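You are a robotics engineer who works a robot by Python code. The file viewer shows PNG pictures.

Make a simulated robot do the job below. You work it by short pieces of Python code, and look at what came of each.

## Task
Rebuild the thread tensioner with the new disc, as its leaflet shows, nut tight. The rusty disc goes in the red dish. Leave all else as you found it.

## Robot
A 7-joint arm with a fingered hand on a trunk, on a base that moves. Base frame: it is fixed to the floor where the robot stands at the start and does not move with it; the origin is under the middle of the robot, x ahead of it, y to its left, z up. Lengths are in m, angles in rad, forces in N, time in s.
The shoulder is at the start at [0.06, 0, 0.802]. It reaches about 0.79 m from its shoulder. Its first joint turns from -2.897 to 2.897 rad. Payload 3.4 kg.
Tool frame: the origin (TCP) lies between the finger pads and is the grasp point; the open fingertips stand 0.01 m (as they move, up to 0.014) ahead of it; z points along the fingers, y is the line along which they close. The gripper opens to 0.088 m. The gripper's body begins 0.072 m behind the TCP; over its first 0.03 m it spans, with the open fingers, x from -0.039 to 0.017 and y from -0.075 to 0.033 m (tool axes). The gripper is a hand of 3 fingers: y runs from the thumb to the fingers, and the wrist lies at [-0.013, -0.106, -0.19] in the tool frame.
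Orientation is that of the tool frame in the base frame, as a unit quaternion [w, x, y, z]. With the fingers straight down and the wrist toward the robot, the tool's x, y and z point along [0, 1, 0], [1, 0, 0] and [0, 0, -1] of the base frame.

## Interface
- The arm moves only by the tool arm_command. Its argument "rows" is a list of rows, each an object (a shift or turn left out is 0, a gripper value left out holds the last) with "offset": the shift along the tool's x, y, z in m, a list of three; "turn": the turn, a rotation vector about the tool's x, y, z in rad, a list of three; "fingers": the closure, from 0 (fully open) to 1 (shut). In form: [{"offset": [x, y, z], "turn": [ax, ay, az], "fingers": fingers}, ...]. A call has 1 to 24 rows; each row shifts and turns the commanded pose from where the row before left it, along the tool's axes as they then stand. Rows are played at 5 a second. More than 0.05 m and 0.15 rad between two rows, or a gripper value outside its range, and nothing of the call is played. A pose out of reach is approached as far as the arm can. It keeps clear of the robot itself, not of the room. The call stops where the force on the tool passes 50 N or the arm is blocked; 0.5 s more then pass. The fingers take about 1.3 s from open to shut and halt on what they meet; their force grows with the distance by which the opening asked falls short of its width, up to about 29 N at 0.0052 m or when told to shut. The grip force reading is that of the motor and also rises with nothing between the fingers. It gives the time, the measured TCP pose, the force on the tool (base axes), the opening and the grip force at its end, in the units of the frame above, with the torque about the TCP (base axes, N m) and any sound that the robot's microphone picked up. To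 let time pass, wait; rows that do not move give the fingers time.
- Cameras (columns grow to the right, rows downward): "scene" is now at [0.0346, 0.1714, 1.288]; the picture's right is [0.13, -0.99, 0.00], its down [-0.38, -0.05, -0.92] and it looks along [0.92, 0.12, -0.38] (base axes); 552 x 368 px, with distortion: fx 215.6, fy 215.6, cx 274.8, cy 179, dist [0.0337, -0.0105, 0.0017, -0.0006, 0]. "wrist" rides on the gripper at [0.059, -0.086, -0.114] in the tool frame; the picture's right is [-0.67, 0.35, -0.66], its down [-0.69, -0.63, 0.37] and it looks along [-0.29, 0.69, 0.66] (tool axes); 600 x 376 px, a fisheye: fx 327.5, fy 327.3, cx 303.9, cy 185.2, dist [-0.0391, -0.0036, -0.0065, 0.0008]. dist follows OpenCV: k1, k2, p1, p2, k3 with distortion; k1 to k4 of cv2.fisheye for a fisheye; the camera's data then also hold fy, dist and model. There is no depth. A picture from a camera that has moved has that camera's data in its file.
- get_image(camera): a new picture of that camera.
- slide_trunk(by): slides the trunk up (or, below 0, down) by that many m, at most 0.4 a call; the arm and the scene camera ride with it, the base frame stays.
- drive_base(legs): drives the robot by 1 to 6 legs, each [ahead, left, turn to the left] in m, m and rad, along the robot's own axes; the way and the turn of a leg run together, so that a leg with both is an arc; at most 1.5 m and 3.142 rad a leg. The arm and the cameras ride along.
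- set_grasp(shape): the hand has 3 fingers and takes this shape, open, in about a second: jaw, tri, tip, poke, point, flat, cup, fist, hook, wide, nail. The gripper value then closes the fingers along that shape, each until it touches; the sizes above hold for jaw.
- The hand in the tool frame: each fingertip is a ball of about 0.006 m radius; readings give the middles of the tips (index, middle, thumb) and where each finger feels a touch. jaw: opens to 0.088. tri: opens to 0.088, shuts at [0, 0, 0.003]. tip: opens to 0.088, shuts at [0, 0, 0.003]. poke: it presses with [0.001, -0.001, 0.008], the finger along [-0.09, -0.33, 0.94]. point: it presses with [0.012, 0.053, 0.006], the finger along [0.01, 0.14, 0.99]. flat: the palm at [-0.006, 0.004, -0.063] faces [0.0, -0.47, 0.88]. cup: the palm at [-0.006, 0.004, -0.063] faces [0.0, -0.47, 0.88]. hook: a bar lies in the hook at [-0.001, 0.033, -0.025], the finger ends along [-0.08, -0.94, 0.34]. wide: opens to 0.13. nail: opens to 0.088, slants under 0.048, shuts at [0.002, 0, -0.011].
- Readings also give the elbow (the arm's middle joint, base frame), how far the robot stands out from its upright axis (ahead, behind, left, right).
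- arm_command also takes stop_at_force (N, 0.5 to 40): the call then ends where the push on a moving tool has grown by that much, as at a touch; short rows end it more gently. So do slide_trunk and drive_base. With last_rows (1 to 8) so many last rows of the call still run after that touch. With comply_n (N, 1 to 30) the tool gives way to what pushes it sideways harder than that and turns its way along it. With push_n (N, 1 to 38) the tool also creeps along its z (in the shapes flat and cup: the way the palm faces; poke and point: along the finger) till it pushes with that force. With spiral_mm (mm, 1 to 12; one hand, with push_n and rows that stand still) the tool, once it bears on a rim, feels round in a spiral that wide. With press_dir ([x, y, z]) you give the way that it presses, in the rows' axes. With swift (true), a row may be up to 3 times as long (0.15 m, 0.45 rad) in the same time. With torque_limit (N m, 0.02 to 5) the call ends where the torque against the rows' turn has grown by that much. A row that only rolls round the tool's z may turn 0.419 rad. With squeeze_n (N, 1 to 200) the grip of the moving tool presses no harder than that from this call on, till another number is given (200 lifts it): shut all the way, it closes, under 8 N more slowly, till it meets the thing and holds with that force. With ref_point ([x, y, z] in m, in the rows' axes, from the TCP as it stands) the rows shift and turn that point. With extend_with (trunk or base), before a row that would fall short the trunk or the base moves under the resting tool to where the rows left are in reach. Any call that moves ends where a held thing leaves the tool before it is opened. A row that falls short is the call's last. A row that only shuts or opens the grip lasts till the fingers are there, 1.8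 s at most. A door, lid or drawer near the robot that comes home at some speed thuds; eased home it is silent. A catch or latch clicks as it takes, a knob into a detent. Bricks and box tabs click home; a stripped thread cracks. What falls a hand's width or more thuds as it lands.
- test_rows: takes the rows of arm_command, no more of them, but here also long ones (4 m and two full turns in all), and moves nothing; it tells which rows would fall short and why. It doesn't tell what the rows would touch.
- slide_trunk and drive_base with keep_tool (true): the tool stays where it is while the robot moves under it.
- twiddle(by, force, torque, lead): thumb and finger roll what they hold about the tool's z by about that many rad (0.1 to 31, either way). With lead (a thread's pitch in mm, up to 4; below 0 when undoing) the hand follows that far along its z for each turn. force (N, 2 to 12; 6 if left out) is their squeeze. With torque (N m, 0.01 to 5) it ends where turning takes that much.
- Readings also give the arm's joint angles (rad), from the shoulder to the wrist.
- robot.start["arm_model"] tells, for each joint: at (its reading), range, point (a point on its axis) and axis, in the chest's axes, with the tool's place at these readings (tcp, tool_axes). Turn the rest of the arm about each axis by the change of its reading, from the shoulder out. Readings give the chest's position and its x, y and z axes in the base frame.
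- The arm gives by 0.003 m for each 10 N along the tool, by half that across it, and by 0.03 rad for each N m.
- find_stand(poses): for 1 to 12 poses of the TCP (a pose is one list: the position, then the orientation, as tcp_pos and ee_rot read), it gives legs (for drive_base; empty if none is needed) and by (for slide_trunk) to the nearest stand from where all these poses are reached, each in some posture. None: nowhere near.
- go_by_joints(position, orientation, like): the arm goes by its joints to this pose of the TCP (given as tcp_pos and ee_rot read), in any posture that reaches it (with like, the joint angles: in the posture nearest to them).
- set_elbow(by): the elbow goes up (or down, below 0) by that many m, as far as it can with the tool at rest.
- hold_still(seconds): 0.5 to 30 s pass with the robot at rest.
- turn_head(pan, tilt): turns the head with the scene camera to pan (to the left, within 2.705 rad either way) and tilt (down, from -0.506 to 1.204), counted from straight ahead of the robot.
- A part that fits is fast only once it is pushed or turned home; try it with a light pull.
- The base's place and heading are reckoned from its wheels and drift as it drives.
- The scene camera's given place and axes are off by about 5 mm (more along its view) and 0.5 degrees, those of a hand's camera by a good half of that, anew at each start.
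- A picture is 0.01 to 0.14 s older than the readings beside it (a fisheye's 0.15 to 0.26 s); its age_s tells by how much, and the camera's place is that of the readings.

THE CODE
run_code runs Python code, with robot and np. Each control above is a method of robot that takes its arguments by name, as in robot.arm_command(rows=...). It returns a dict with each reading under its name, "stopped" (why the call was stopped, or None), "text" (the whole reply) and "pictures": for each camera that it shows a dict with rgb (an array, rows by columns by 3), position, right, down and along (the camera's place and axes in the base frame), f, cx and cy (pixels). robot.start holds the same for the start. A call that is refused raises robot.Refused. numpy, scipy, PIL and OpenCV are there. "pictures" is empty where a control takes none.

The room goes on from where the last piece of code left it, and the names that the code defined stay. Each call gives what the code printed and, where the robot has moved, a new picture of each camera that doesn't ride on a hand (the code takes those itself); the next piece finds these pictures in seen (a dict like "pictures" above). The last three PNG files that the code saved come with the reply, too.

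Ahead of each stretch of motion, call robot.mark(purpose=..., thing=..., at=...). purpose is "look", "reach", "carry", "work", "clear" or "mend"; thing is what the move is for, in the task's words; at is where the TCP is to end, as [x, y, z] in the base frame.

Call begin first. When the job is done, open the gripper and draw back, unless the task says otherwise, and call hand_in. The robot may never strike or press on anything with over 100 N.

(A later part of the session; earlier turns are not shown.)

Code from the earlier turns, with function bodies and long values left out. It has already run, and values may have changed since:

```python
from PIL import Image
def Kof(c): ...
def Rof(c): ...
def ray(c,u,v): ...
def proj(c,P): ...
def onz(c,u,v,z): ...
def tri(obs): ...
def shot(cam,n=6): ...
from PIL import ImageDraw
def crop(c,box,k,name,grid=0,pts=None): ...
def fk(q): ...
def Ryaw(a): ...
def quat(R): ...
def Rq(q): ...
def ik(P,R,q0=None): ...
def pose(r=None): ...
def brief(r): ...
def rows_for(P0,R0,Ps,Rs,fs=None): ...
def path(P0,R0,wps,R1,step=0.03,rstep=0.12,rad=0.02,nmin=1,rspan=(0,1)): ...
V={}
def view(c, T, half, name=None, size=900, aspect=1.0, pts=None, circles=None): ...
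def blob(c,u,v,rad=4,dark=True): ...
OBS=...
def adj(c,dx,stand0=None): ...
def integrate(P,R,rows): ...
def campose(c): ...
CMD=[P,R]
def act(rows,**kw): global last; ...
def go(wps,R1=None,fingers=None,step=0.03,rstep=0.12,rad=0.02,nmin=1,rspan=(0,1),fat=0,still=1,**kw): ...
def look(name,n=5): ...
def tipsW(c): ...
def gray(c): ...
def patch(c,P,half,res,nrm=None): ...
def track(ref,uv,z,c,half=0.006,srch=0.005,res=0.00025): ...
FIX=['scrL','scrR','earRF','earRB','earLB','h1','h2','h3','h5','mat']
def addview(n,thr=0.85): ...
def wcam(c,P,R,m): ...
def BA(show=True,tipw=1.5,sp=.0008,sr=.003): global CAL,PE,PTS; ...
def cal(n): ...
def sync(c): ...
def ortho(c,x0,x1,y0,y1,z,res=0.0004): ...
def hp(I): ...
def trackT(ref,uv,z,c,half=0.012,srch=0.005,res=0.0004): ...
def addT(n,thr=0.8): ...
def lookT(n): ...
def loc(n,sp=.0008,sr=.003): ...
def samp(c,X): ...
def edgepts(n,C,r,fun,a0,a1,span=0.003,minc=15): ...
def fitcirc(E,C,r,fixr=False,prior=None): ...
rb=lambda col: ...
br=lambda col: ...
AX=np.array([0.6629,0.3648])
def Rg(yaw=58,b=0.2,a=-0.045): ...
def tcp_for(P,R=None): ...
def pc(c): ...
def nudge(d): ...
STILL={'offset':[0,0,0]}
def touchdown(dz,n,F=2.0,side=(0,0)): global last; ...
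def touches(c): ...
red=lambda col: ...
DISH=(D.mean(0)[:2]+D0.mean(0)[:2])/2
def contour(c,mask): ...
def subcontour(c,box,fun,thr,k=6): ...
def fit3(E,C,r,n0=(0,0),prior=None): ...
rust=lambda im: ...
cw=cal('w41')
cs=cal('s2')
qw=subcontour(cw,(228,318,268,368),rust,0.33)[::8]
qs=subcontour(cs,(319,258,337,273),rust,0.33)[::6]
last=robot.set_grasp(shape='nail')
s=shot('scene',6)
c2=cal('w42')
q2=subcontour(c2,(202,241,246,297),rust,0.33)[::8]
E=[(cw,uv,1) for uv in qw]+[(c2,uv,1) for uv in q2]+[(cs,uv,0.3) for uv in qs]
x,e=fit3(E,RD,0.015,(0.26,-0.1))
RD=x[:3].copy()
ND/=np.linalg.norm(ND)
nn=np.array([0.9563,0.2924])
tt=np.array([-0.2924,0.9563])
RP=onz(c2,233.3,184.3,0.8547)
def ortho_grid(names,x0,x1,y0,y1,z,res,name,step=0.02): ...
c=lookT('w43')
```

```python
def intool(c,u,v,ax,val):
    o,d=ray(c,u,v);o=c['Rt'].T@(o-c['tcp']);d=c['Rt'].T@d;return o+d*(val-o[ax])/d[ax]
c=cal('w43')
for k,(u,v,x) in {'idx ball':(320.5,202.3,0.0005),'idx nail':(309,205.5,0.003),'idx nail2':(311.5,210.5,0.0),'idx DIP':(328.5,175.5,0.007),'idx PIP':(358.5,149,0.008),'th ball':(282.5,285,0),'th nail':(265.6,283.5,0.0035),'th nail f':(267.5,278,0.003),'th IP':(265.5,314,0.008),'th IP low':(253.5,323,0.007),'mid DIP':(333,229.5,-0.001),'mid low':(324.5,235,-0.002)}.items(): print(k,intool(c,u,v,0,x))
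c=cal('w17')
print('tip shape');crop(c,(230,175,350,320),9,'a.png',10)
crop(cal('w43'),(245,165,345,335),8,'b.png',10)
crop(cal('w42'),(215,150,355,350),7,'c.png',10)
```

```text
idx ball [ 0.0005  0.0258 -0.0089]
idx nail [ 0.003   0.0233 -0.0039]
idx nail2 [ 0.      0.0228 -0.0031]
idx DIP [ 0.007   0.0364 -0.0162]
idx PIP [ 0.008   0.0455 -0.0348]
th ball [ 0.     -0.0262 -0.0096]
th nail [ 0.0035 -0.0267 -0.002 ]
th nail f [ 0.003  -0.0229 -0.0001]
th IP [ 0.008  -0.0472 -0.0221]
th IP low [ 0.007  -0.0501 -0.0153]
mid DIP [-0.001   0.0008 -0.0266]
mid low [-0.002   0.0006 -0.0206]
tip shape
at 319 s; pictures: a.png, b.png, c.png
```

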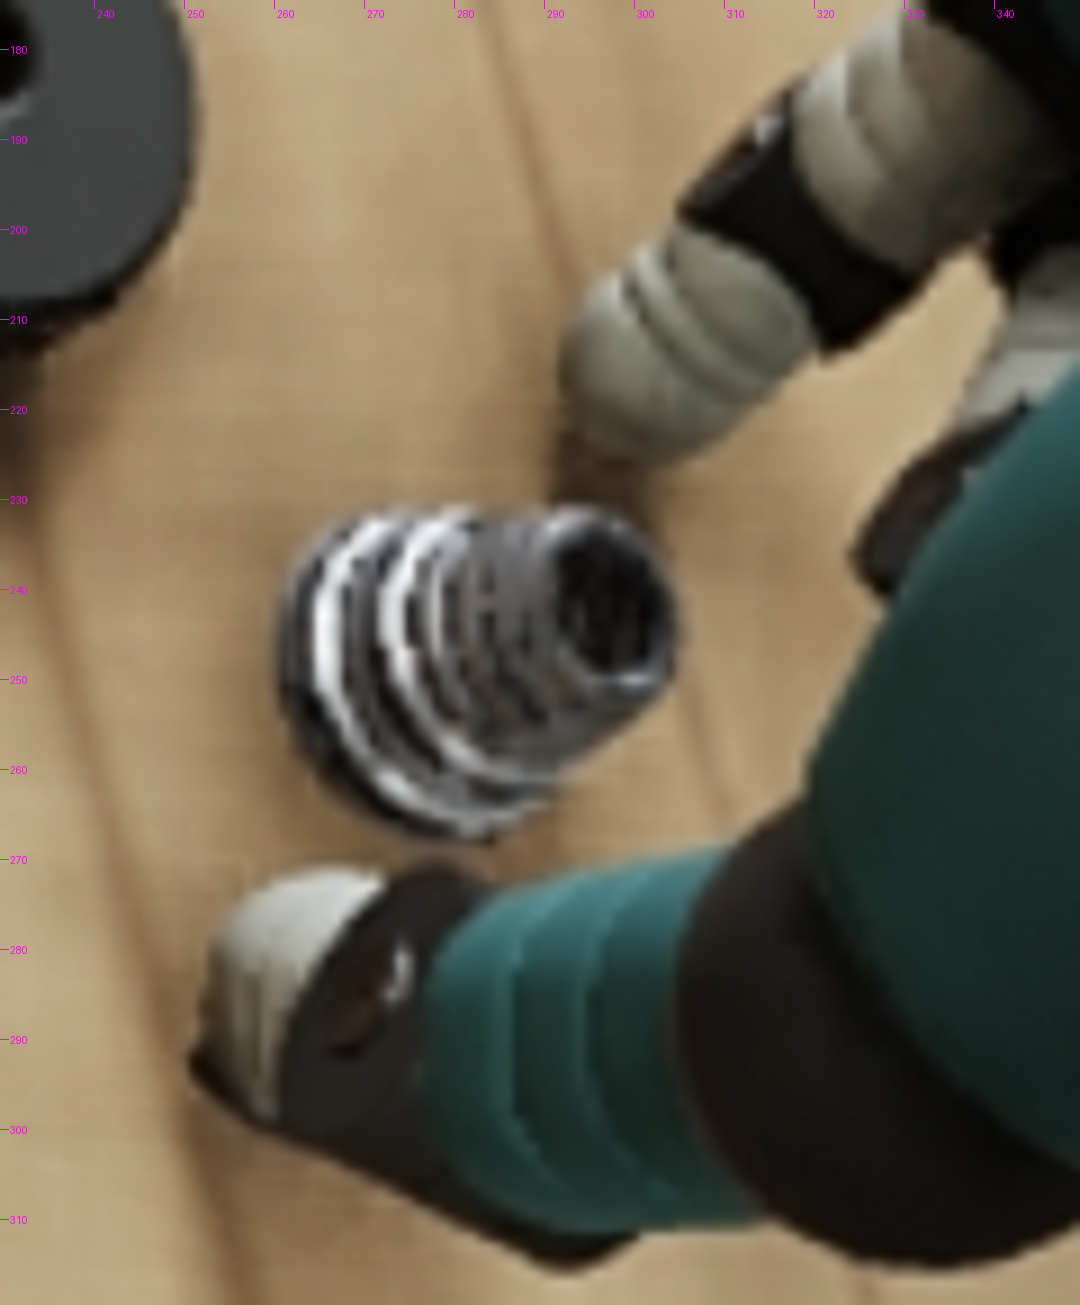

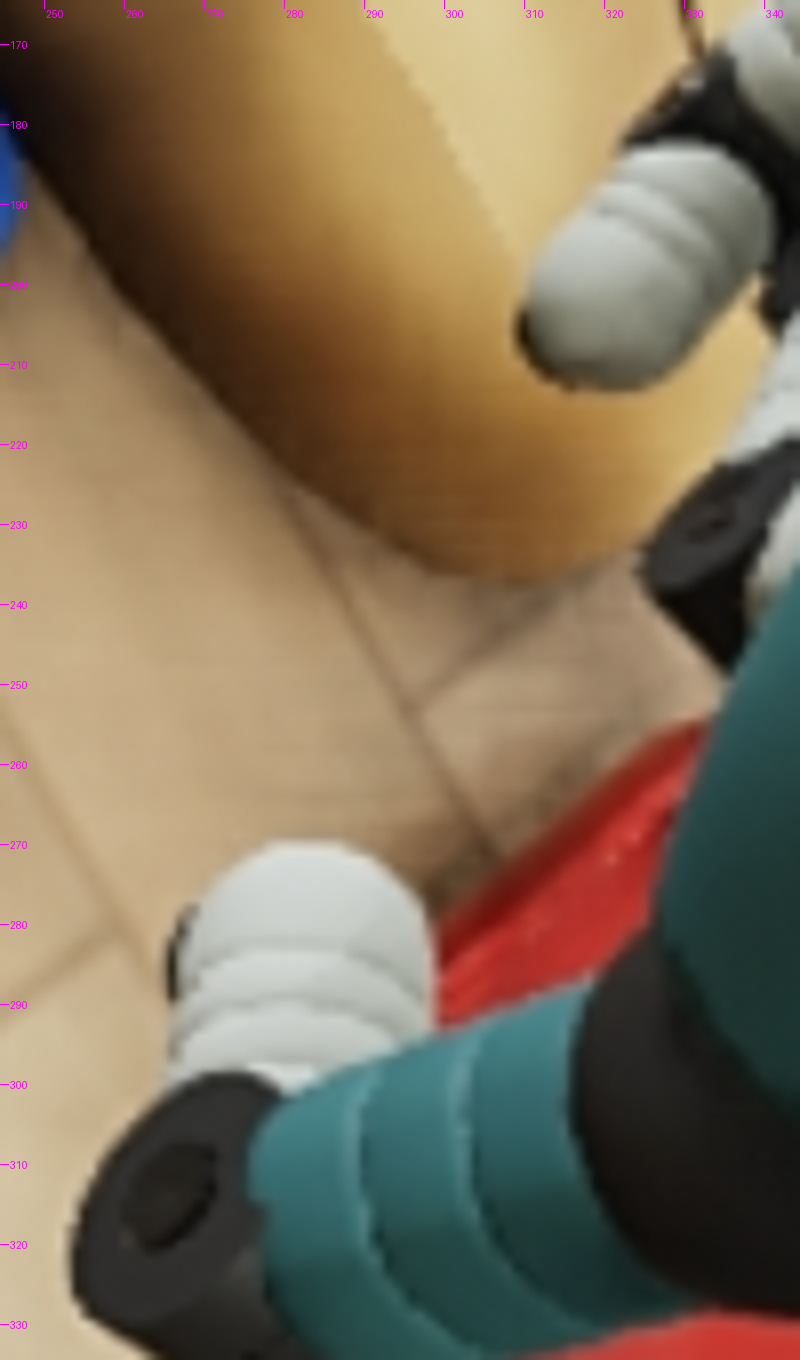

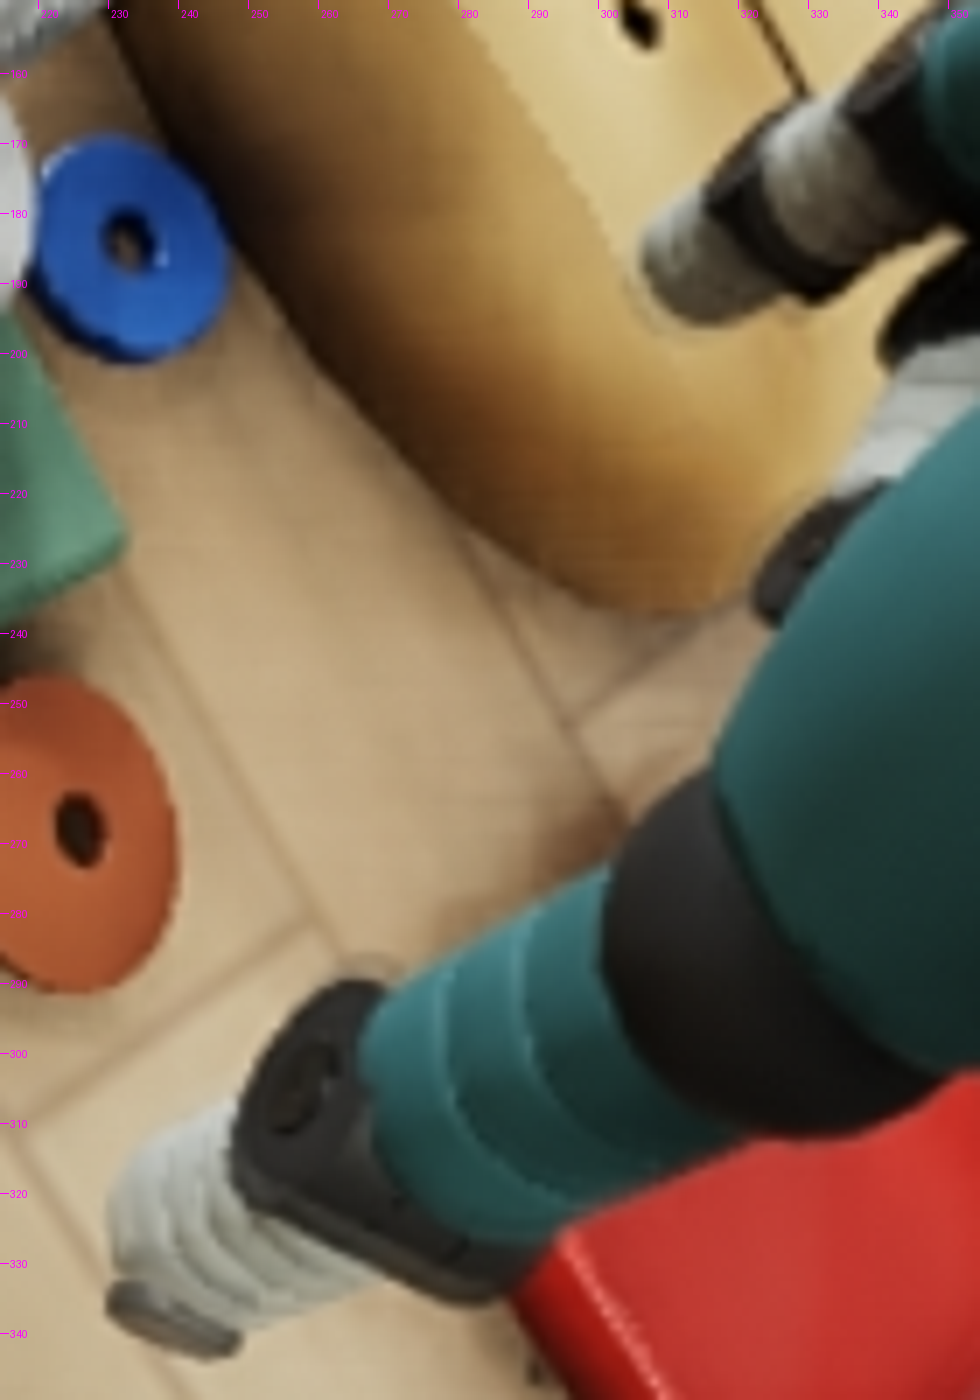

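```python
def Rn(yaw,N):
    z=-np.array(N)/np.linalg.norm(N);y=np.array([np.cos(np.radians(yaw)),np.sin(np.radians(yaw)),0]);y[2]=-(y[:2]@z[:2])/z[2];y/=np.linalg.norm(y);return np.array([np.cross(y,z),y,z]).T
RR=Rn(20,ND);PNAIL=np.array([0.0003,-0.0005,-0.0055])
TD=RD-RR@PNAIL;print(TD)
print(robot.test_rows(rows=rows_for(*CMD,[TD],[RR]))['text'])
robot.mark(purpose='mend',thing='rusty disc',at=list(TD))
go([TD+[0.002,-0.001,0.035],TD+[0,0,0.007]],RR,step=0.012,rspan=(0,0.7),still=2)
c=lookT('w44');print('disc in tool',c['Rt'].T@(RD-c['tcp']))
t=np.linspace(0,2*np.pi,40,endpoint=False)
def ring3(C,R,r): return np.array(C)+r*(np.cos(t)[:,None]*R[:,0]+np.sin(t)[:,None]*R[:,1])
view(c,RD+[0,0,0.005],0.035,'a.png',size=1100,aspect=1.3,pts=np.r_[tipsW(c),ring3(RD,RR,0.015)])
```

```text
[0.6895 0.3169 0.8507]
every row is in reach
fingertips at the last pose, as now bent (base frame): [[0.715, 0.325, 0.856], [0.699, 0.305, 0.888], [0.668, 0.308, 0.866]]
t 321.1 tcp [0.6903 0.3177 0.8585] yaw 19.9 z [-0.2456  0.1027 -0.9639] F [-0.4, -0.5, -0.4] M [0.03, 0.01, 0.0] w 0.0399 gf 0.1 stopped None
   tips [[0.001, 0.0263, -0.0105], [-0.0079, -0.003, -0.0405], [0.0, -0.0262, -0.0108]] {'mean force': [-0.07, -0.29, 0.18], "joints allow a turn about the tool's z of": [1.571, -1.92]}
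w44 cam tcp [0.688  0.3172 0.8586] [-0.2475  0.1018 -0.9635] yaw 20.0 cmd [0.6895 0.3169 0.8577]
w44 {'scrL': 0.94, 'earLB': 0.98, 'h2': 0.94, 'h3': 0.97}
w44 {}
  true [0.6889 0.3174 0.8582] [-0.2474  0.1025 -0.9635]
disc in tool [-0.0016  0.0014  0.0016]
at 321 s; pictures: scene, a.png
```

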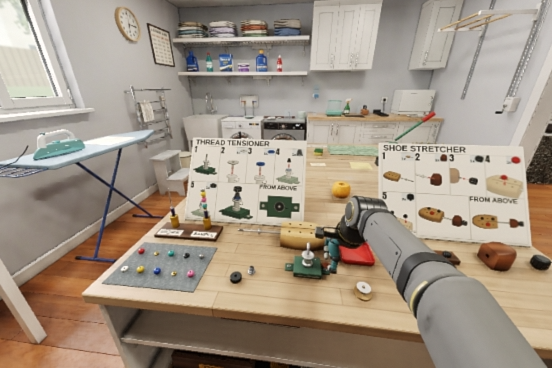

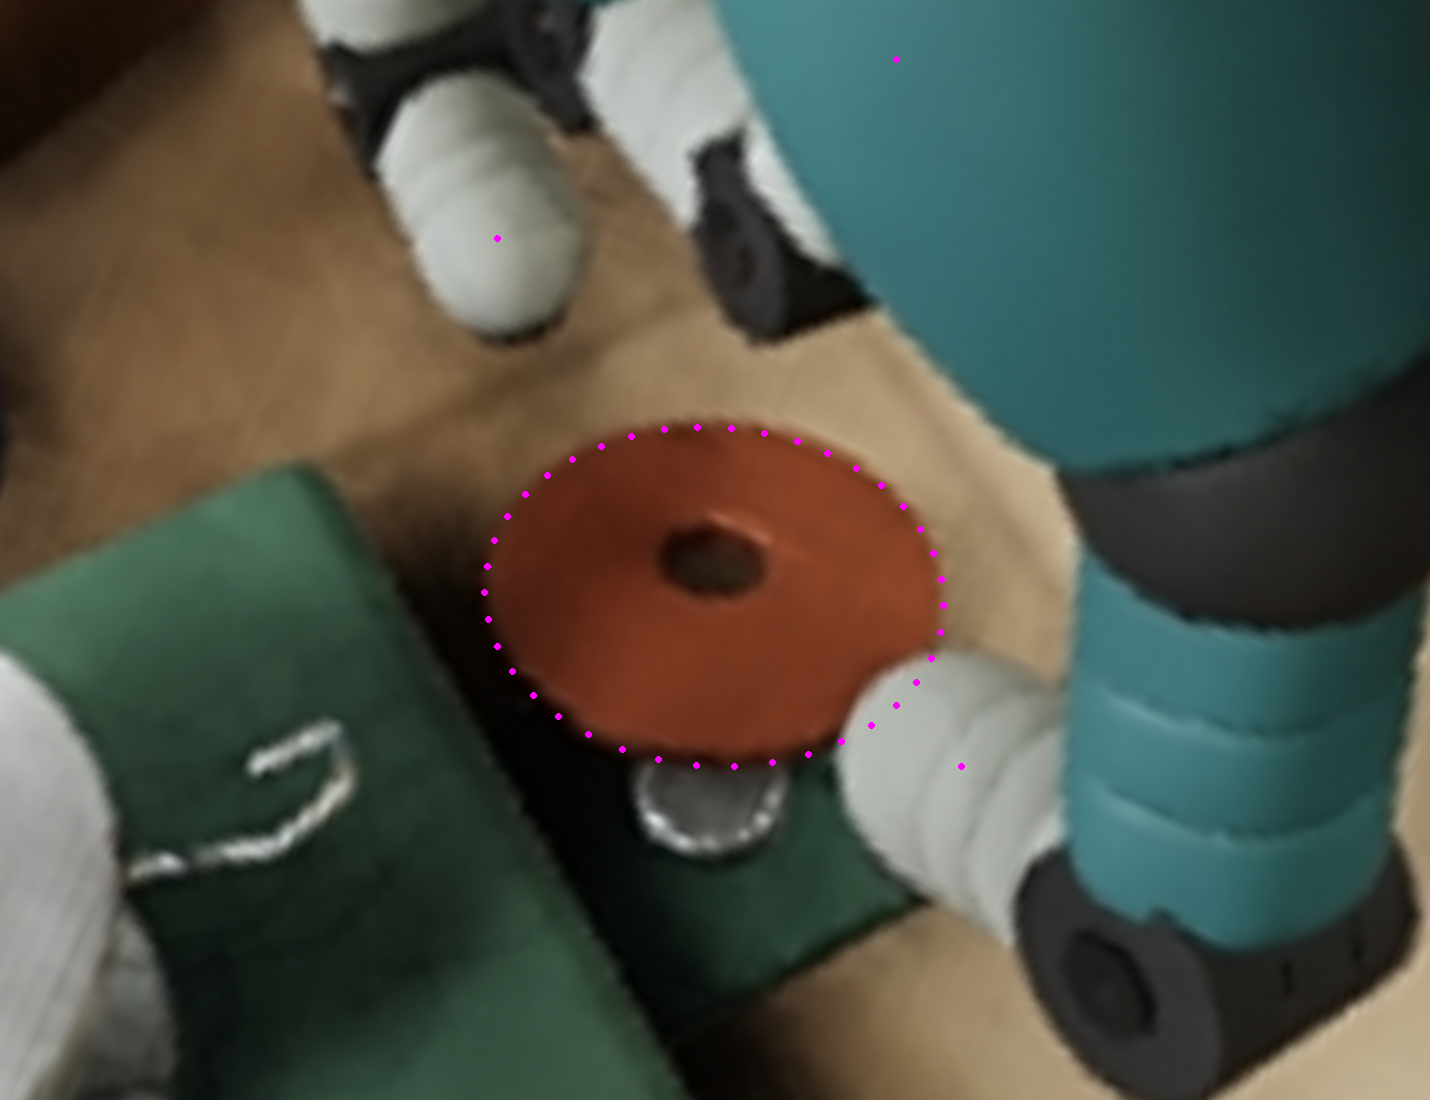

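```python
r=touchdown(0.00125,6,2.0,side=(0.0006,-0.0005))
c=lookT('w45');print('disc in tool',c['Rt'].T@(RD-c['tcp']))
act([{'fingers':1.0},STILL,STILL,STILL],squeeze_n=5)
c=lookT('w46');print(touches(c))
view(c,RD+[0,0,0.005],0.03,'a.png',size=1100,aspect=1.3,pts=np.r_[tipsW(c),ring3(RD,RR,0.015)])
```

```text
t 323.3 tcp [0.6912 0.3164 0.8497] yaw 19.8 z [-0.243   0.1032 -0.9645] F [0.8, 0.4, 0.9] M [-0.02, 0.03, 0.01] w 0.0404 gf 0.2 stopped stopped in row 6: the force on the tool changed by as much as was asked; the commanded pose now lies on the row's line, as far along as the tool got
   tips [[0.001, 0.0263, -0.0105], [-0.0079, -0.003, -0.0405], [0.0, -0.0262, -0.0108]] {'touch': [[-0.0002, 0.0267, -0.0055], None, None], "joints allow a turn about the tool's z of": [1.571, -1.92], 'stopped in row 6': "the force on the tool changed by as much as was asked; the commanded pose now lies on the row's line, as far along as the tool got"}
w45 cam tcp [0.6906 0.3168 0.8514] [-0.2466  0.1011 -0.9638] yaw 19.9 cmd [0.6901 0.3164 0.8497]
w45 {'scrL': 0.94, 'earLB': 0.98, 'h3': 0.98}
w45 {}
  true [0.6907 0.3165 0.8504] [-0.245   0.1022 -0.9641]
disc in tool [ 0.0011 -0.0015 -0.0054]
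t 325.0 tcp [0.6915 0.3168 0.85  ] yaw 19.9 z [-0.2456  0.1027 -0.9639] F [-0.4, -0.3, 1.6] M [0.01, -0.04, -0.02] w 0.0205 gf 5.2 stopped None
   tips [[0.0021, 0.0157, -0.0091], [-0.007, -0.0027, -0.0451], [0.0017, -0.0192, -0.0106]] {'mean force': [0.19, 0.07, 0.56], 'touch': [[0.0008, 0.0125, -0.0037], None, [0.0019, -0.017, -0.005]], "joints allow a turn about the tool's z of": [1.571, -1.92]}
w46 cam tcp [0.6909 0.3173 0.8517] [-0.247   0.1008 -0.9638] yaw 19.9 cmd [0.6901 0.3164 0.8497]
w46 {'scrL': 0.94, 'earLB': 0.98, 'h3': 0.98}
w46 {}
  true [0.6911 0.3168 0.8506] [-0.2465  0.1017 -0.9638]
[array([0.7033, 0.3213, 0.8518]), array([0.6761, 0.3124, 0.8591])]
at 325 s; pictures: scene, a.png
```

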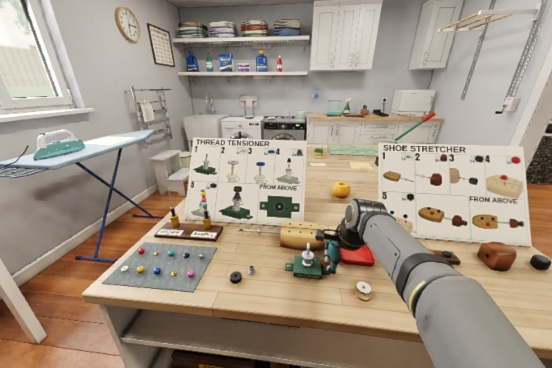

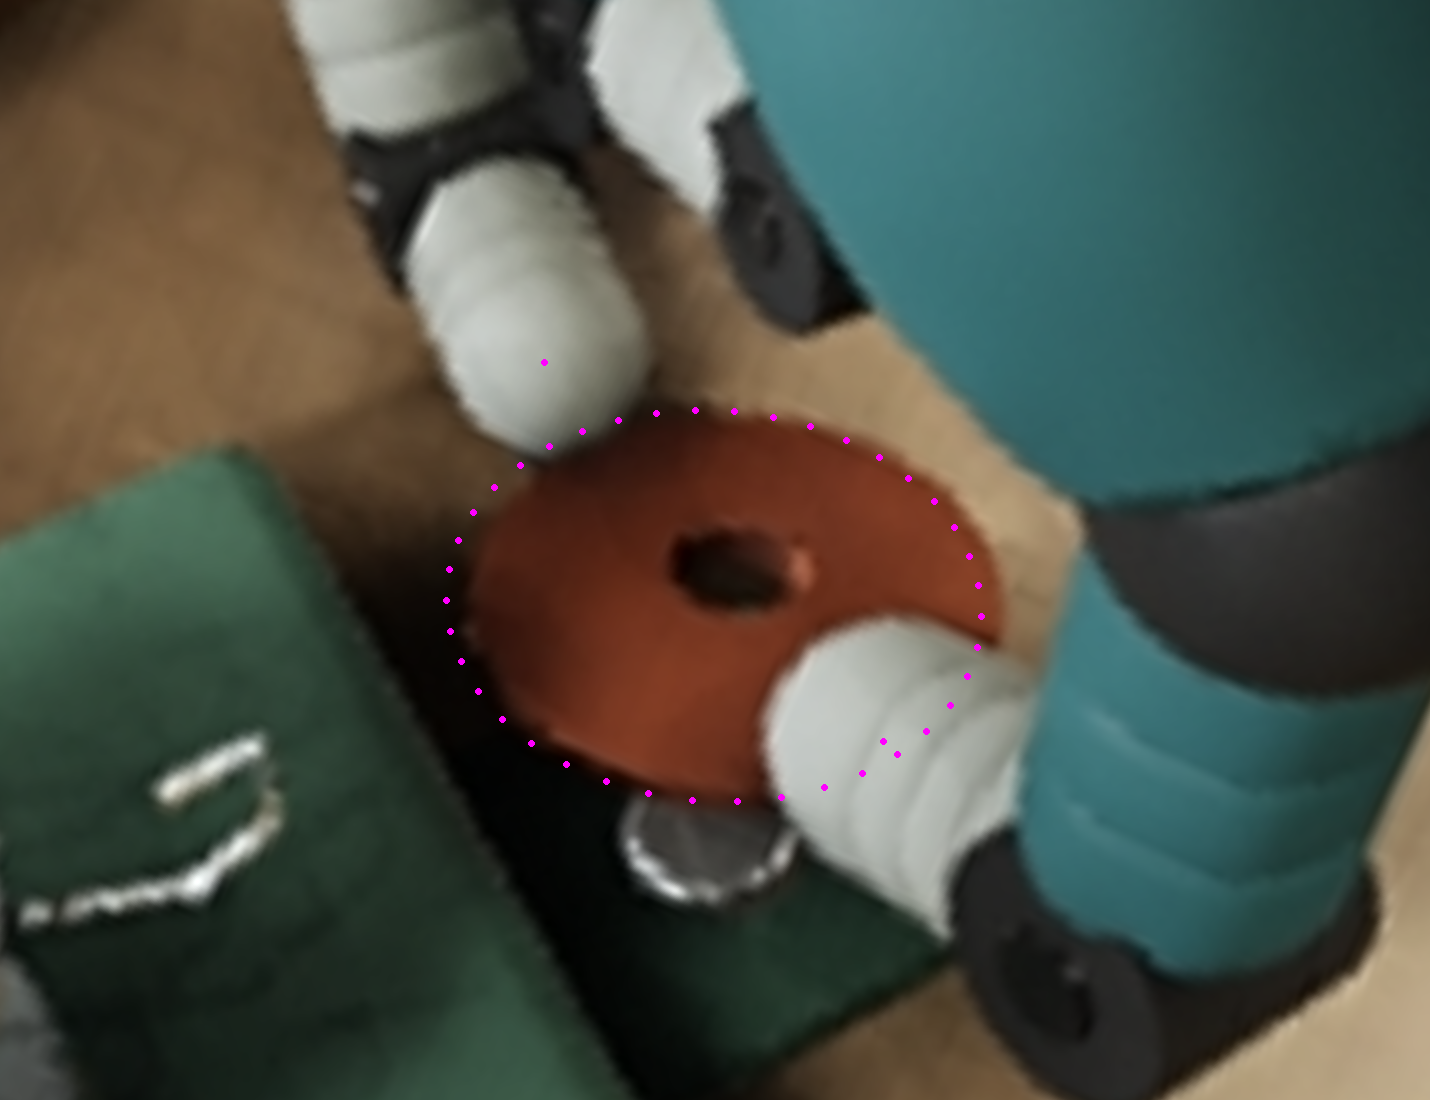

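```python
robot.mark(purpose='carry',thing='rusty disc',at=[*DISH,0.858])
CMD[0]=np.array([0.6906,0.3165,0.850])
go(CMD[0]+[0.002,-0.002,0.024],step=0.006,still=1)
c=lookT('w47');print(touches(c))
C=c['tcp']+c['Rt']@np.array([0.001,-0.002,-0.005])
view(c,C,0.03,'a.png',size=1100,aspect=1.3,pts=np.r_[tipsW(c),ring3(C,c['Rt'],0.015)])
```

```text
t 326.8 tcp [0.6923 0.3152 0.8735] yaw 19.9 z [-0.2456  0.1027 -0.9639] F [-0.9, 0.6, 0.4] M [-0.01, 0.02, 0.0] w 0.02 gf 5.1 stopped None
   tips [[0.0021, 0.0157, -0.0091], [-0.0068, -0.0019, -0.0473], [0.0017, -0.0192, -0.0106]] {'touch': [[0.0001, 0.0135, -0.0042], None, [0.001, -0.0159, -0.0045]], "joints allow a turn about the tool's z of": [1.571, -1.745]}
w47 cam tcp [0.6921 0.316  0.8736] [-0.2458  0.1007 -0.9641] yaw 19.9 cmd [0.6926 0.3145 0.874 ]
w47 {'scrL': 0.95, 'earRF': 0.85, 'earLB': 0.97, 'h2': 0.94, 'h3': 0.98, 'h5': 0.98}
w47 {}
  true [0.692  0.3148 0.8739] [-0.2487  0.1006 -0.9634]
[array([0.7054, 0.319 , 0.8753]), array([0.6782, 0.31  , 0.8817])]
at 327 s; pictures: scene, a.png
```

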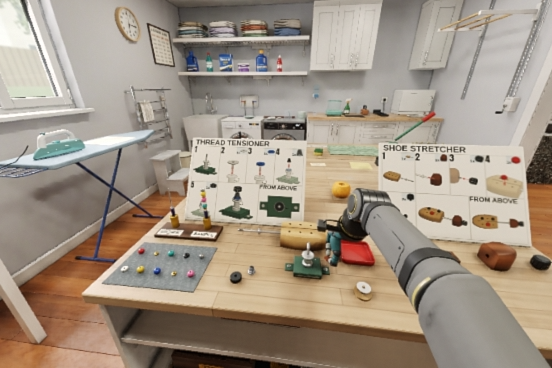

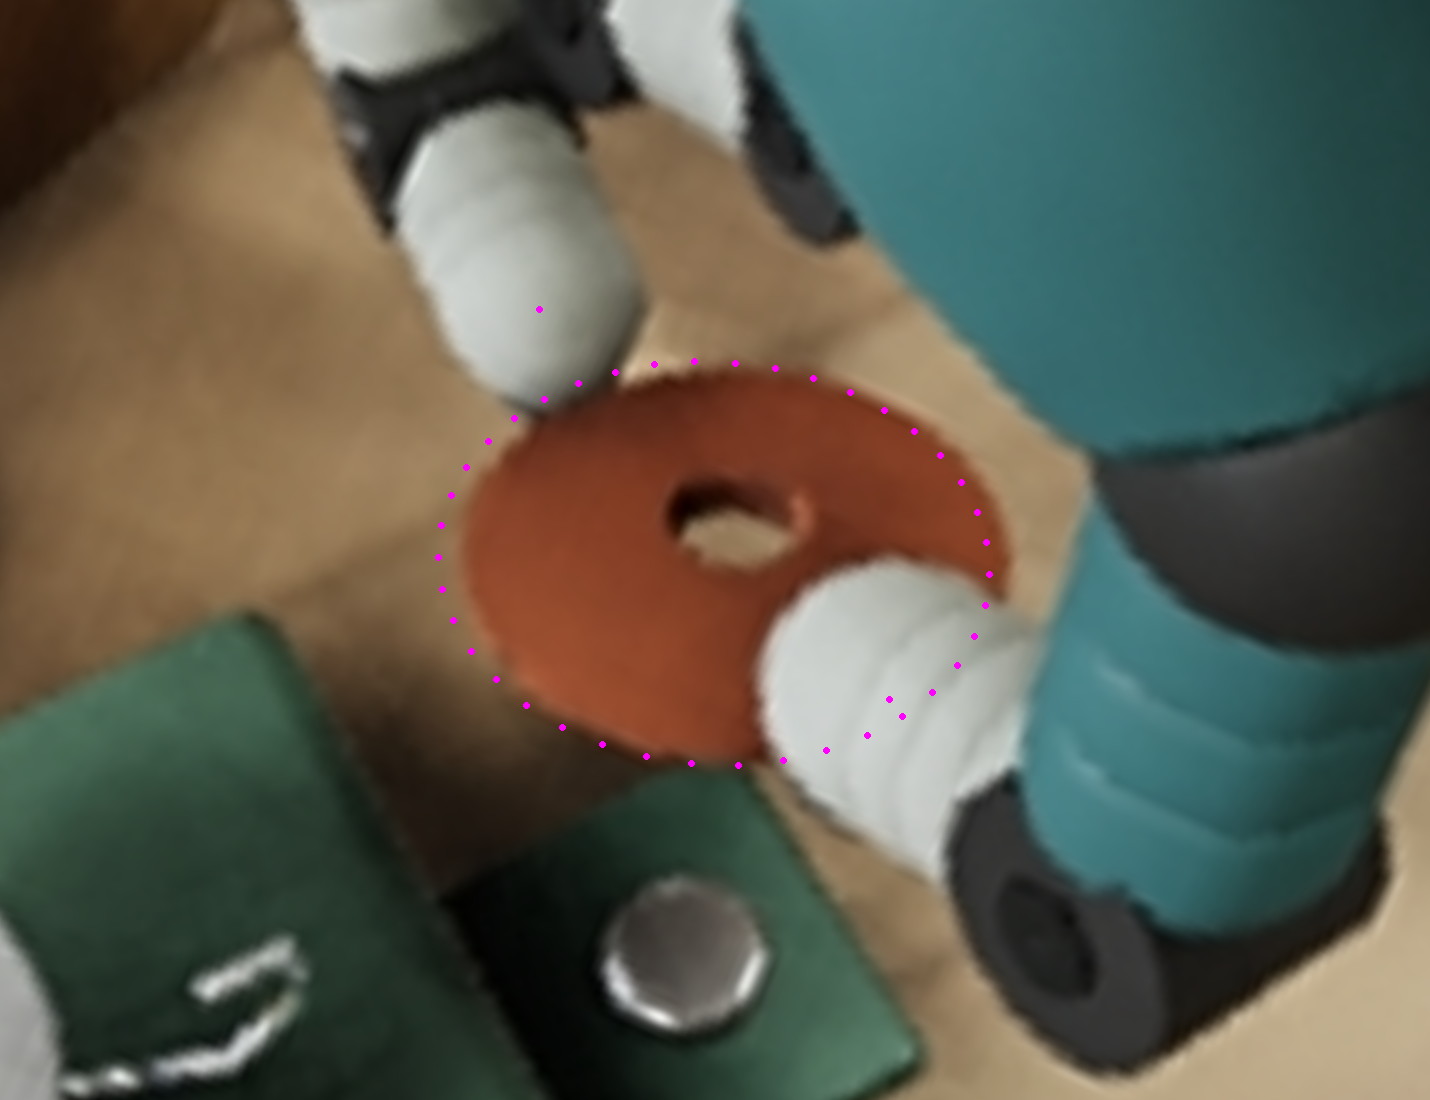

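```python
R58=Ryaw(58)
DP=np.r_[DISH+0.006*R58[:2,1],0]
go([[0.715,0.292,0.893],[DP[0],DP[1],0.893],[DP[0],DP[1],0.858]],R58,step=0.016,rad=0.02,rspan=(0.1,0.85),still=1)
r=touchdown(0.0013,7,1.8)
look('w48');c=cal('w48');print(touches(c))
view(c,[DP[0],DP[1],0.855],0.06,'a.png',size=1000,aspect=1.4,pts=tipsW(c))
```

```text
t 329.5 tcp [0.7757 0.2613 0.8574] yaw 58.0 z [ 0.0008 -0.0044 -1.    ] F [0.5, -0.1, -1.1] M [0.01, 0.06, -0.04] w 0.0196 gf 5.2 stopped None
   tips [[0.0021, 0.0157, -0.0091], [-0.0068, -0.0019, -0.0473], [0.0017, -0.0192, -0.0106]] {'touch': [[-0.0001, 0.0121, -0.0042], None, [0.0007, -0.0156, -0.0049]], "joints allow a turn about the tool's z of": [2.443, -0.873]}
t 331.1 tcp [0.774  0.2633 0.8519] yaw 58.0 z [ 0.0008 -0.0044 -1.    ] F [0.3, -1.1, 1.0] M [0.03, 0.03, 0.02] w 0.0196 gf 4.8 stopped None
   tips [[0.0017, 0.0154, -0.0093], [-0.0068, -0.0019, -0.0473], [0.0017, -0.0192, -0.0106]] {'touch': [[0.0011, 0.0121, -0.0041], None, [0.001, -0.0163, -0.0057]], "joints allow a turn about the tool's z of": [2.443, -0.873]}
w48 cam tcp [0.7741 0.2633 0.8527] [ 0.002 -0.003 -1.   ] yaw 57.8 cmd [0.7751 0.2621 0.8489]
[array([0.7795, 0.2742, 0.8564]), array([0.7645, 0.2501, 0.858 ])]
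at 331 s; pictures: scene, a.png
```

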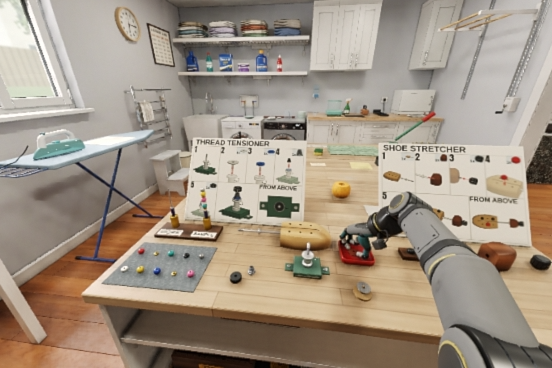

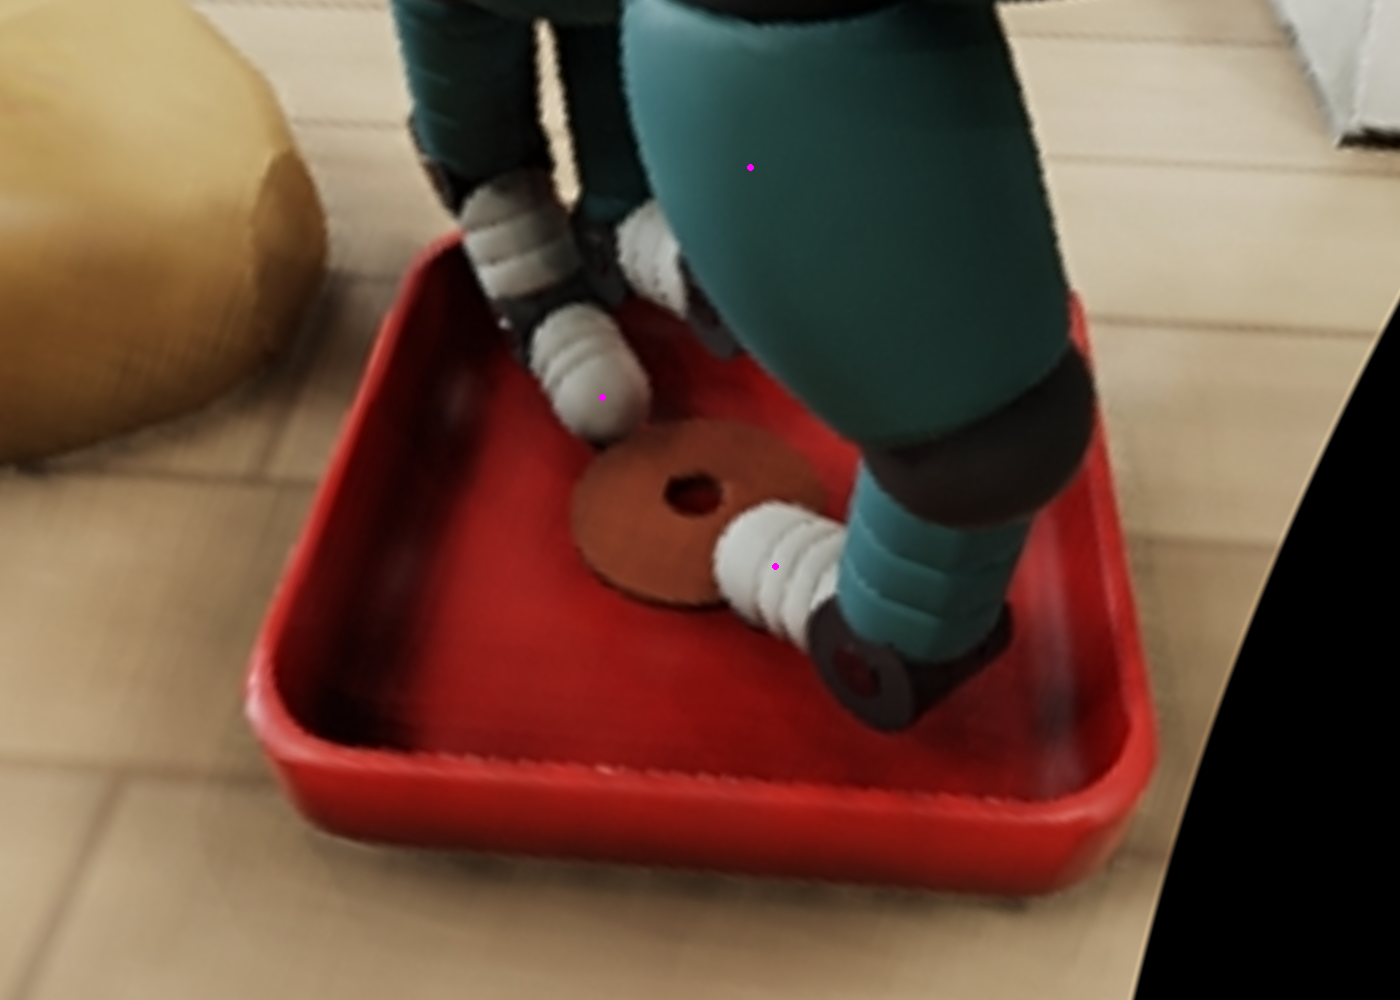

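```python
robot.mark(purpose='clear',thing='rusty disc',at=[DP[0],DP[1],0.895])
act([{'fingers':0.66},{'fingers':0.56}])
ND0=PTS['disc'].copy()
robot.mark(purpose='reach',thing='new disc',at=[ND0[0],ND0[1],0.884])
go([[DP[0],DP[1],0.90],[ND0[0],ND0[1],0.905],[ND0[0],ND0[1],0.884]],R58,step=0.025,rad=0.02,fingers=0.54,fat=0.4,still=2)
look('w49');addview('w49');c=cal('w49')
crop(c,(0,0,600,376),3,'a.png',20)
view(c,ND0,0.03,'b.png',size=1000,aspect=1.3,pts=tipsW(c),circles=[(ND0,0.015)])
s=shot('scene',6);V['s3']=s;crop(s,(270,210,420,320),10,'c.png',10)
```

```text
t 332.3 tcp [0.7733 0.2615 0.8507] yaw 58.0 z [ 0.0008 -0.0044 -1.    ] F [0.3, -0.1, 0.3] M [0.01, 0.02, 0.01] w 0.039 gf 0.0 stopped None
   tips [[0.001, 0.0257, -0.0112], [-0.0064, -0.003, -0.0399], [0.0009, -0.026, -0.0118]] {'mean force': [-0.16, -0.43, 0.54], "joints allow a turn about the tool's z of": [2.443, -0.873]}
t 335.1 tcp [0.6447 0.2288 0.8847] yaw 57.8 z [ 0.0008 -0.0044 -1.    ] F [-0.6, 0.5, 0.7] M [-0.01, -0.02, 0.01] w 0.0407 gf 0.0 stopped None
   tips [[0.0008, 0.0261, -0.0116], [-0.0064, -0.003, -0.0399], [0.0008, -0.0274, -0.0112]] {'mean force': [0.08, -0.04, -0.46], "joints allow a turn about the tool's z of": [2.443, -1.396]}
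w49 cam tcp [0.6452 0.229  0.8846] [ 0.0016 -0.0039 -1.    ] yaw 57.8 cmd [0.6461 0.229  0.884 ]
w49 {'earRF': 0.9, 'earRB': 0.92, 'h2': 0.92, 'h3': 0.96, 'h5': 0.95}
at 335 s; pictures: scene, a.png, b.png, c.png
```

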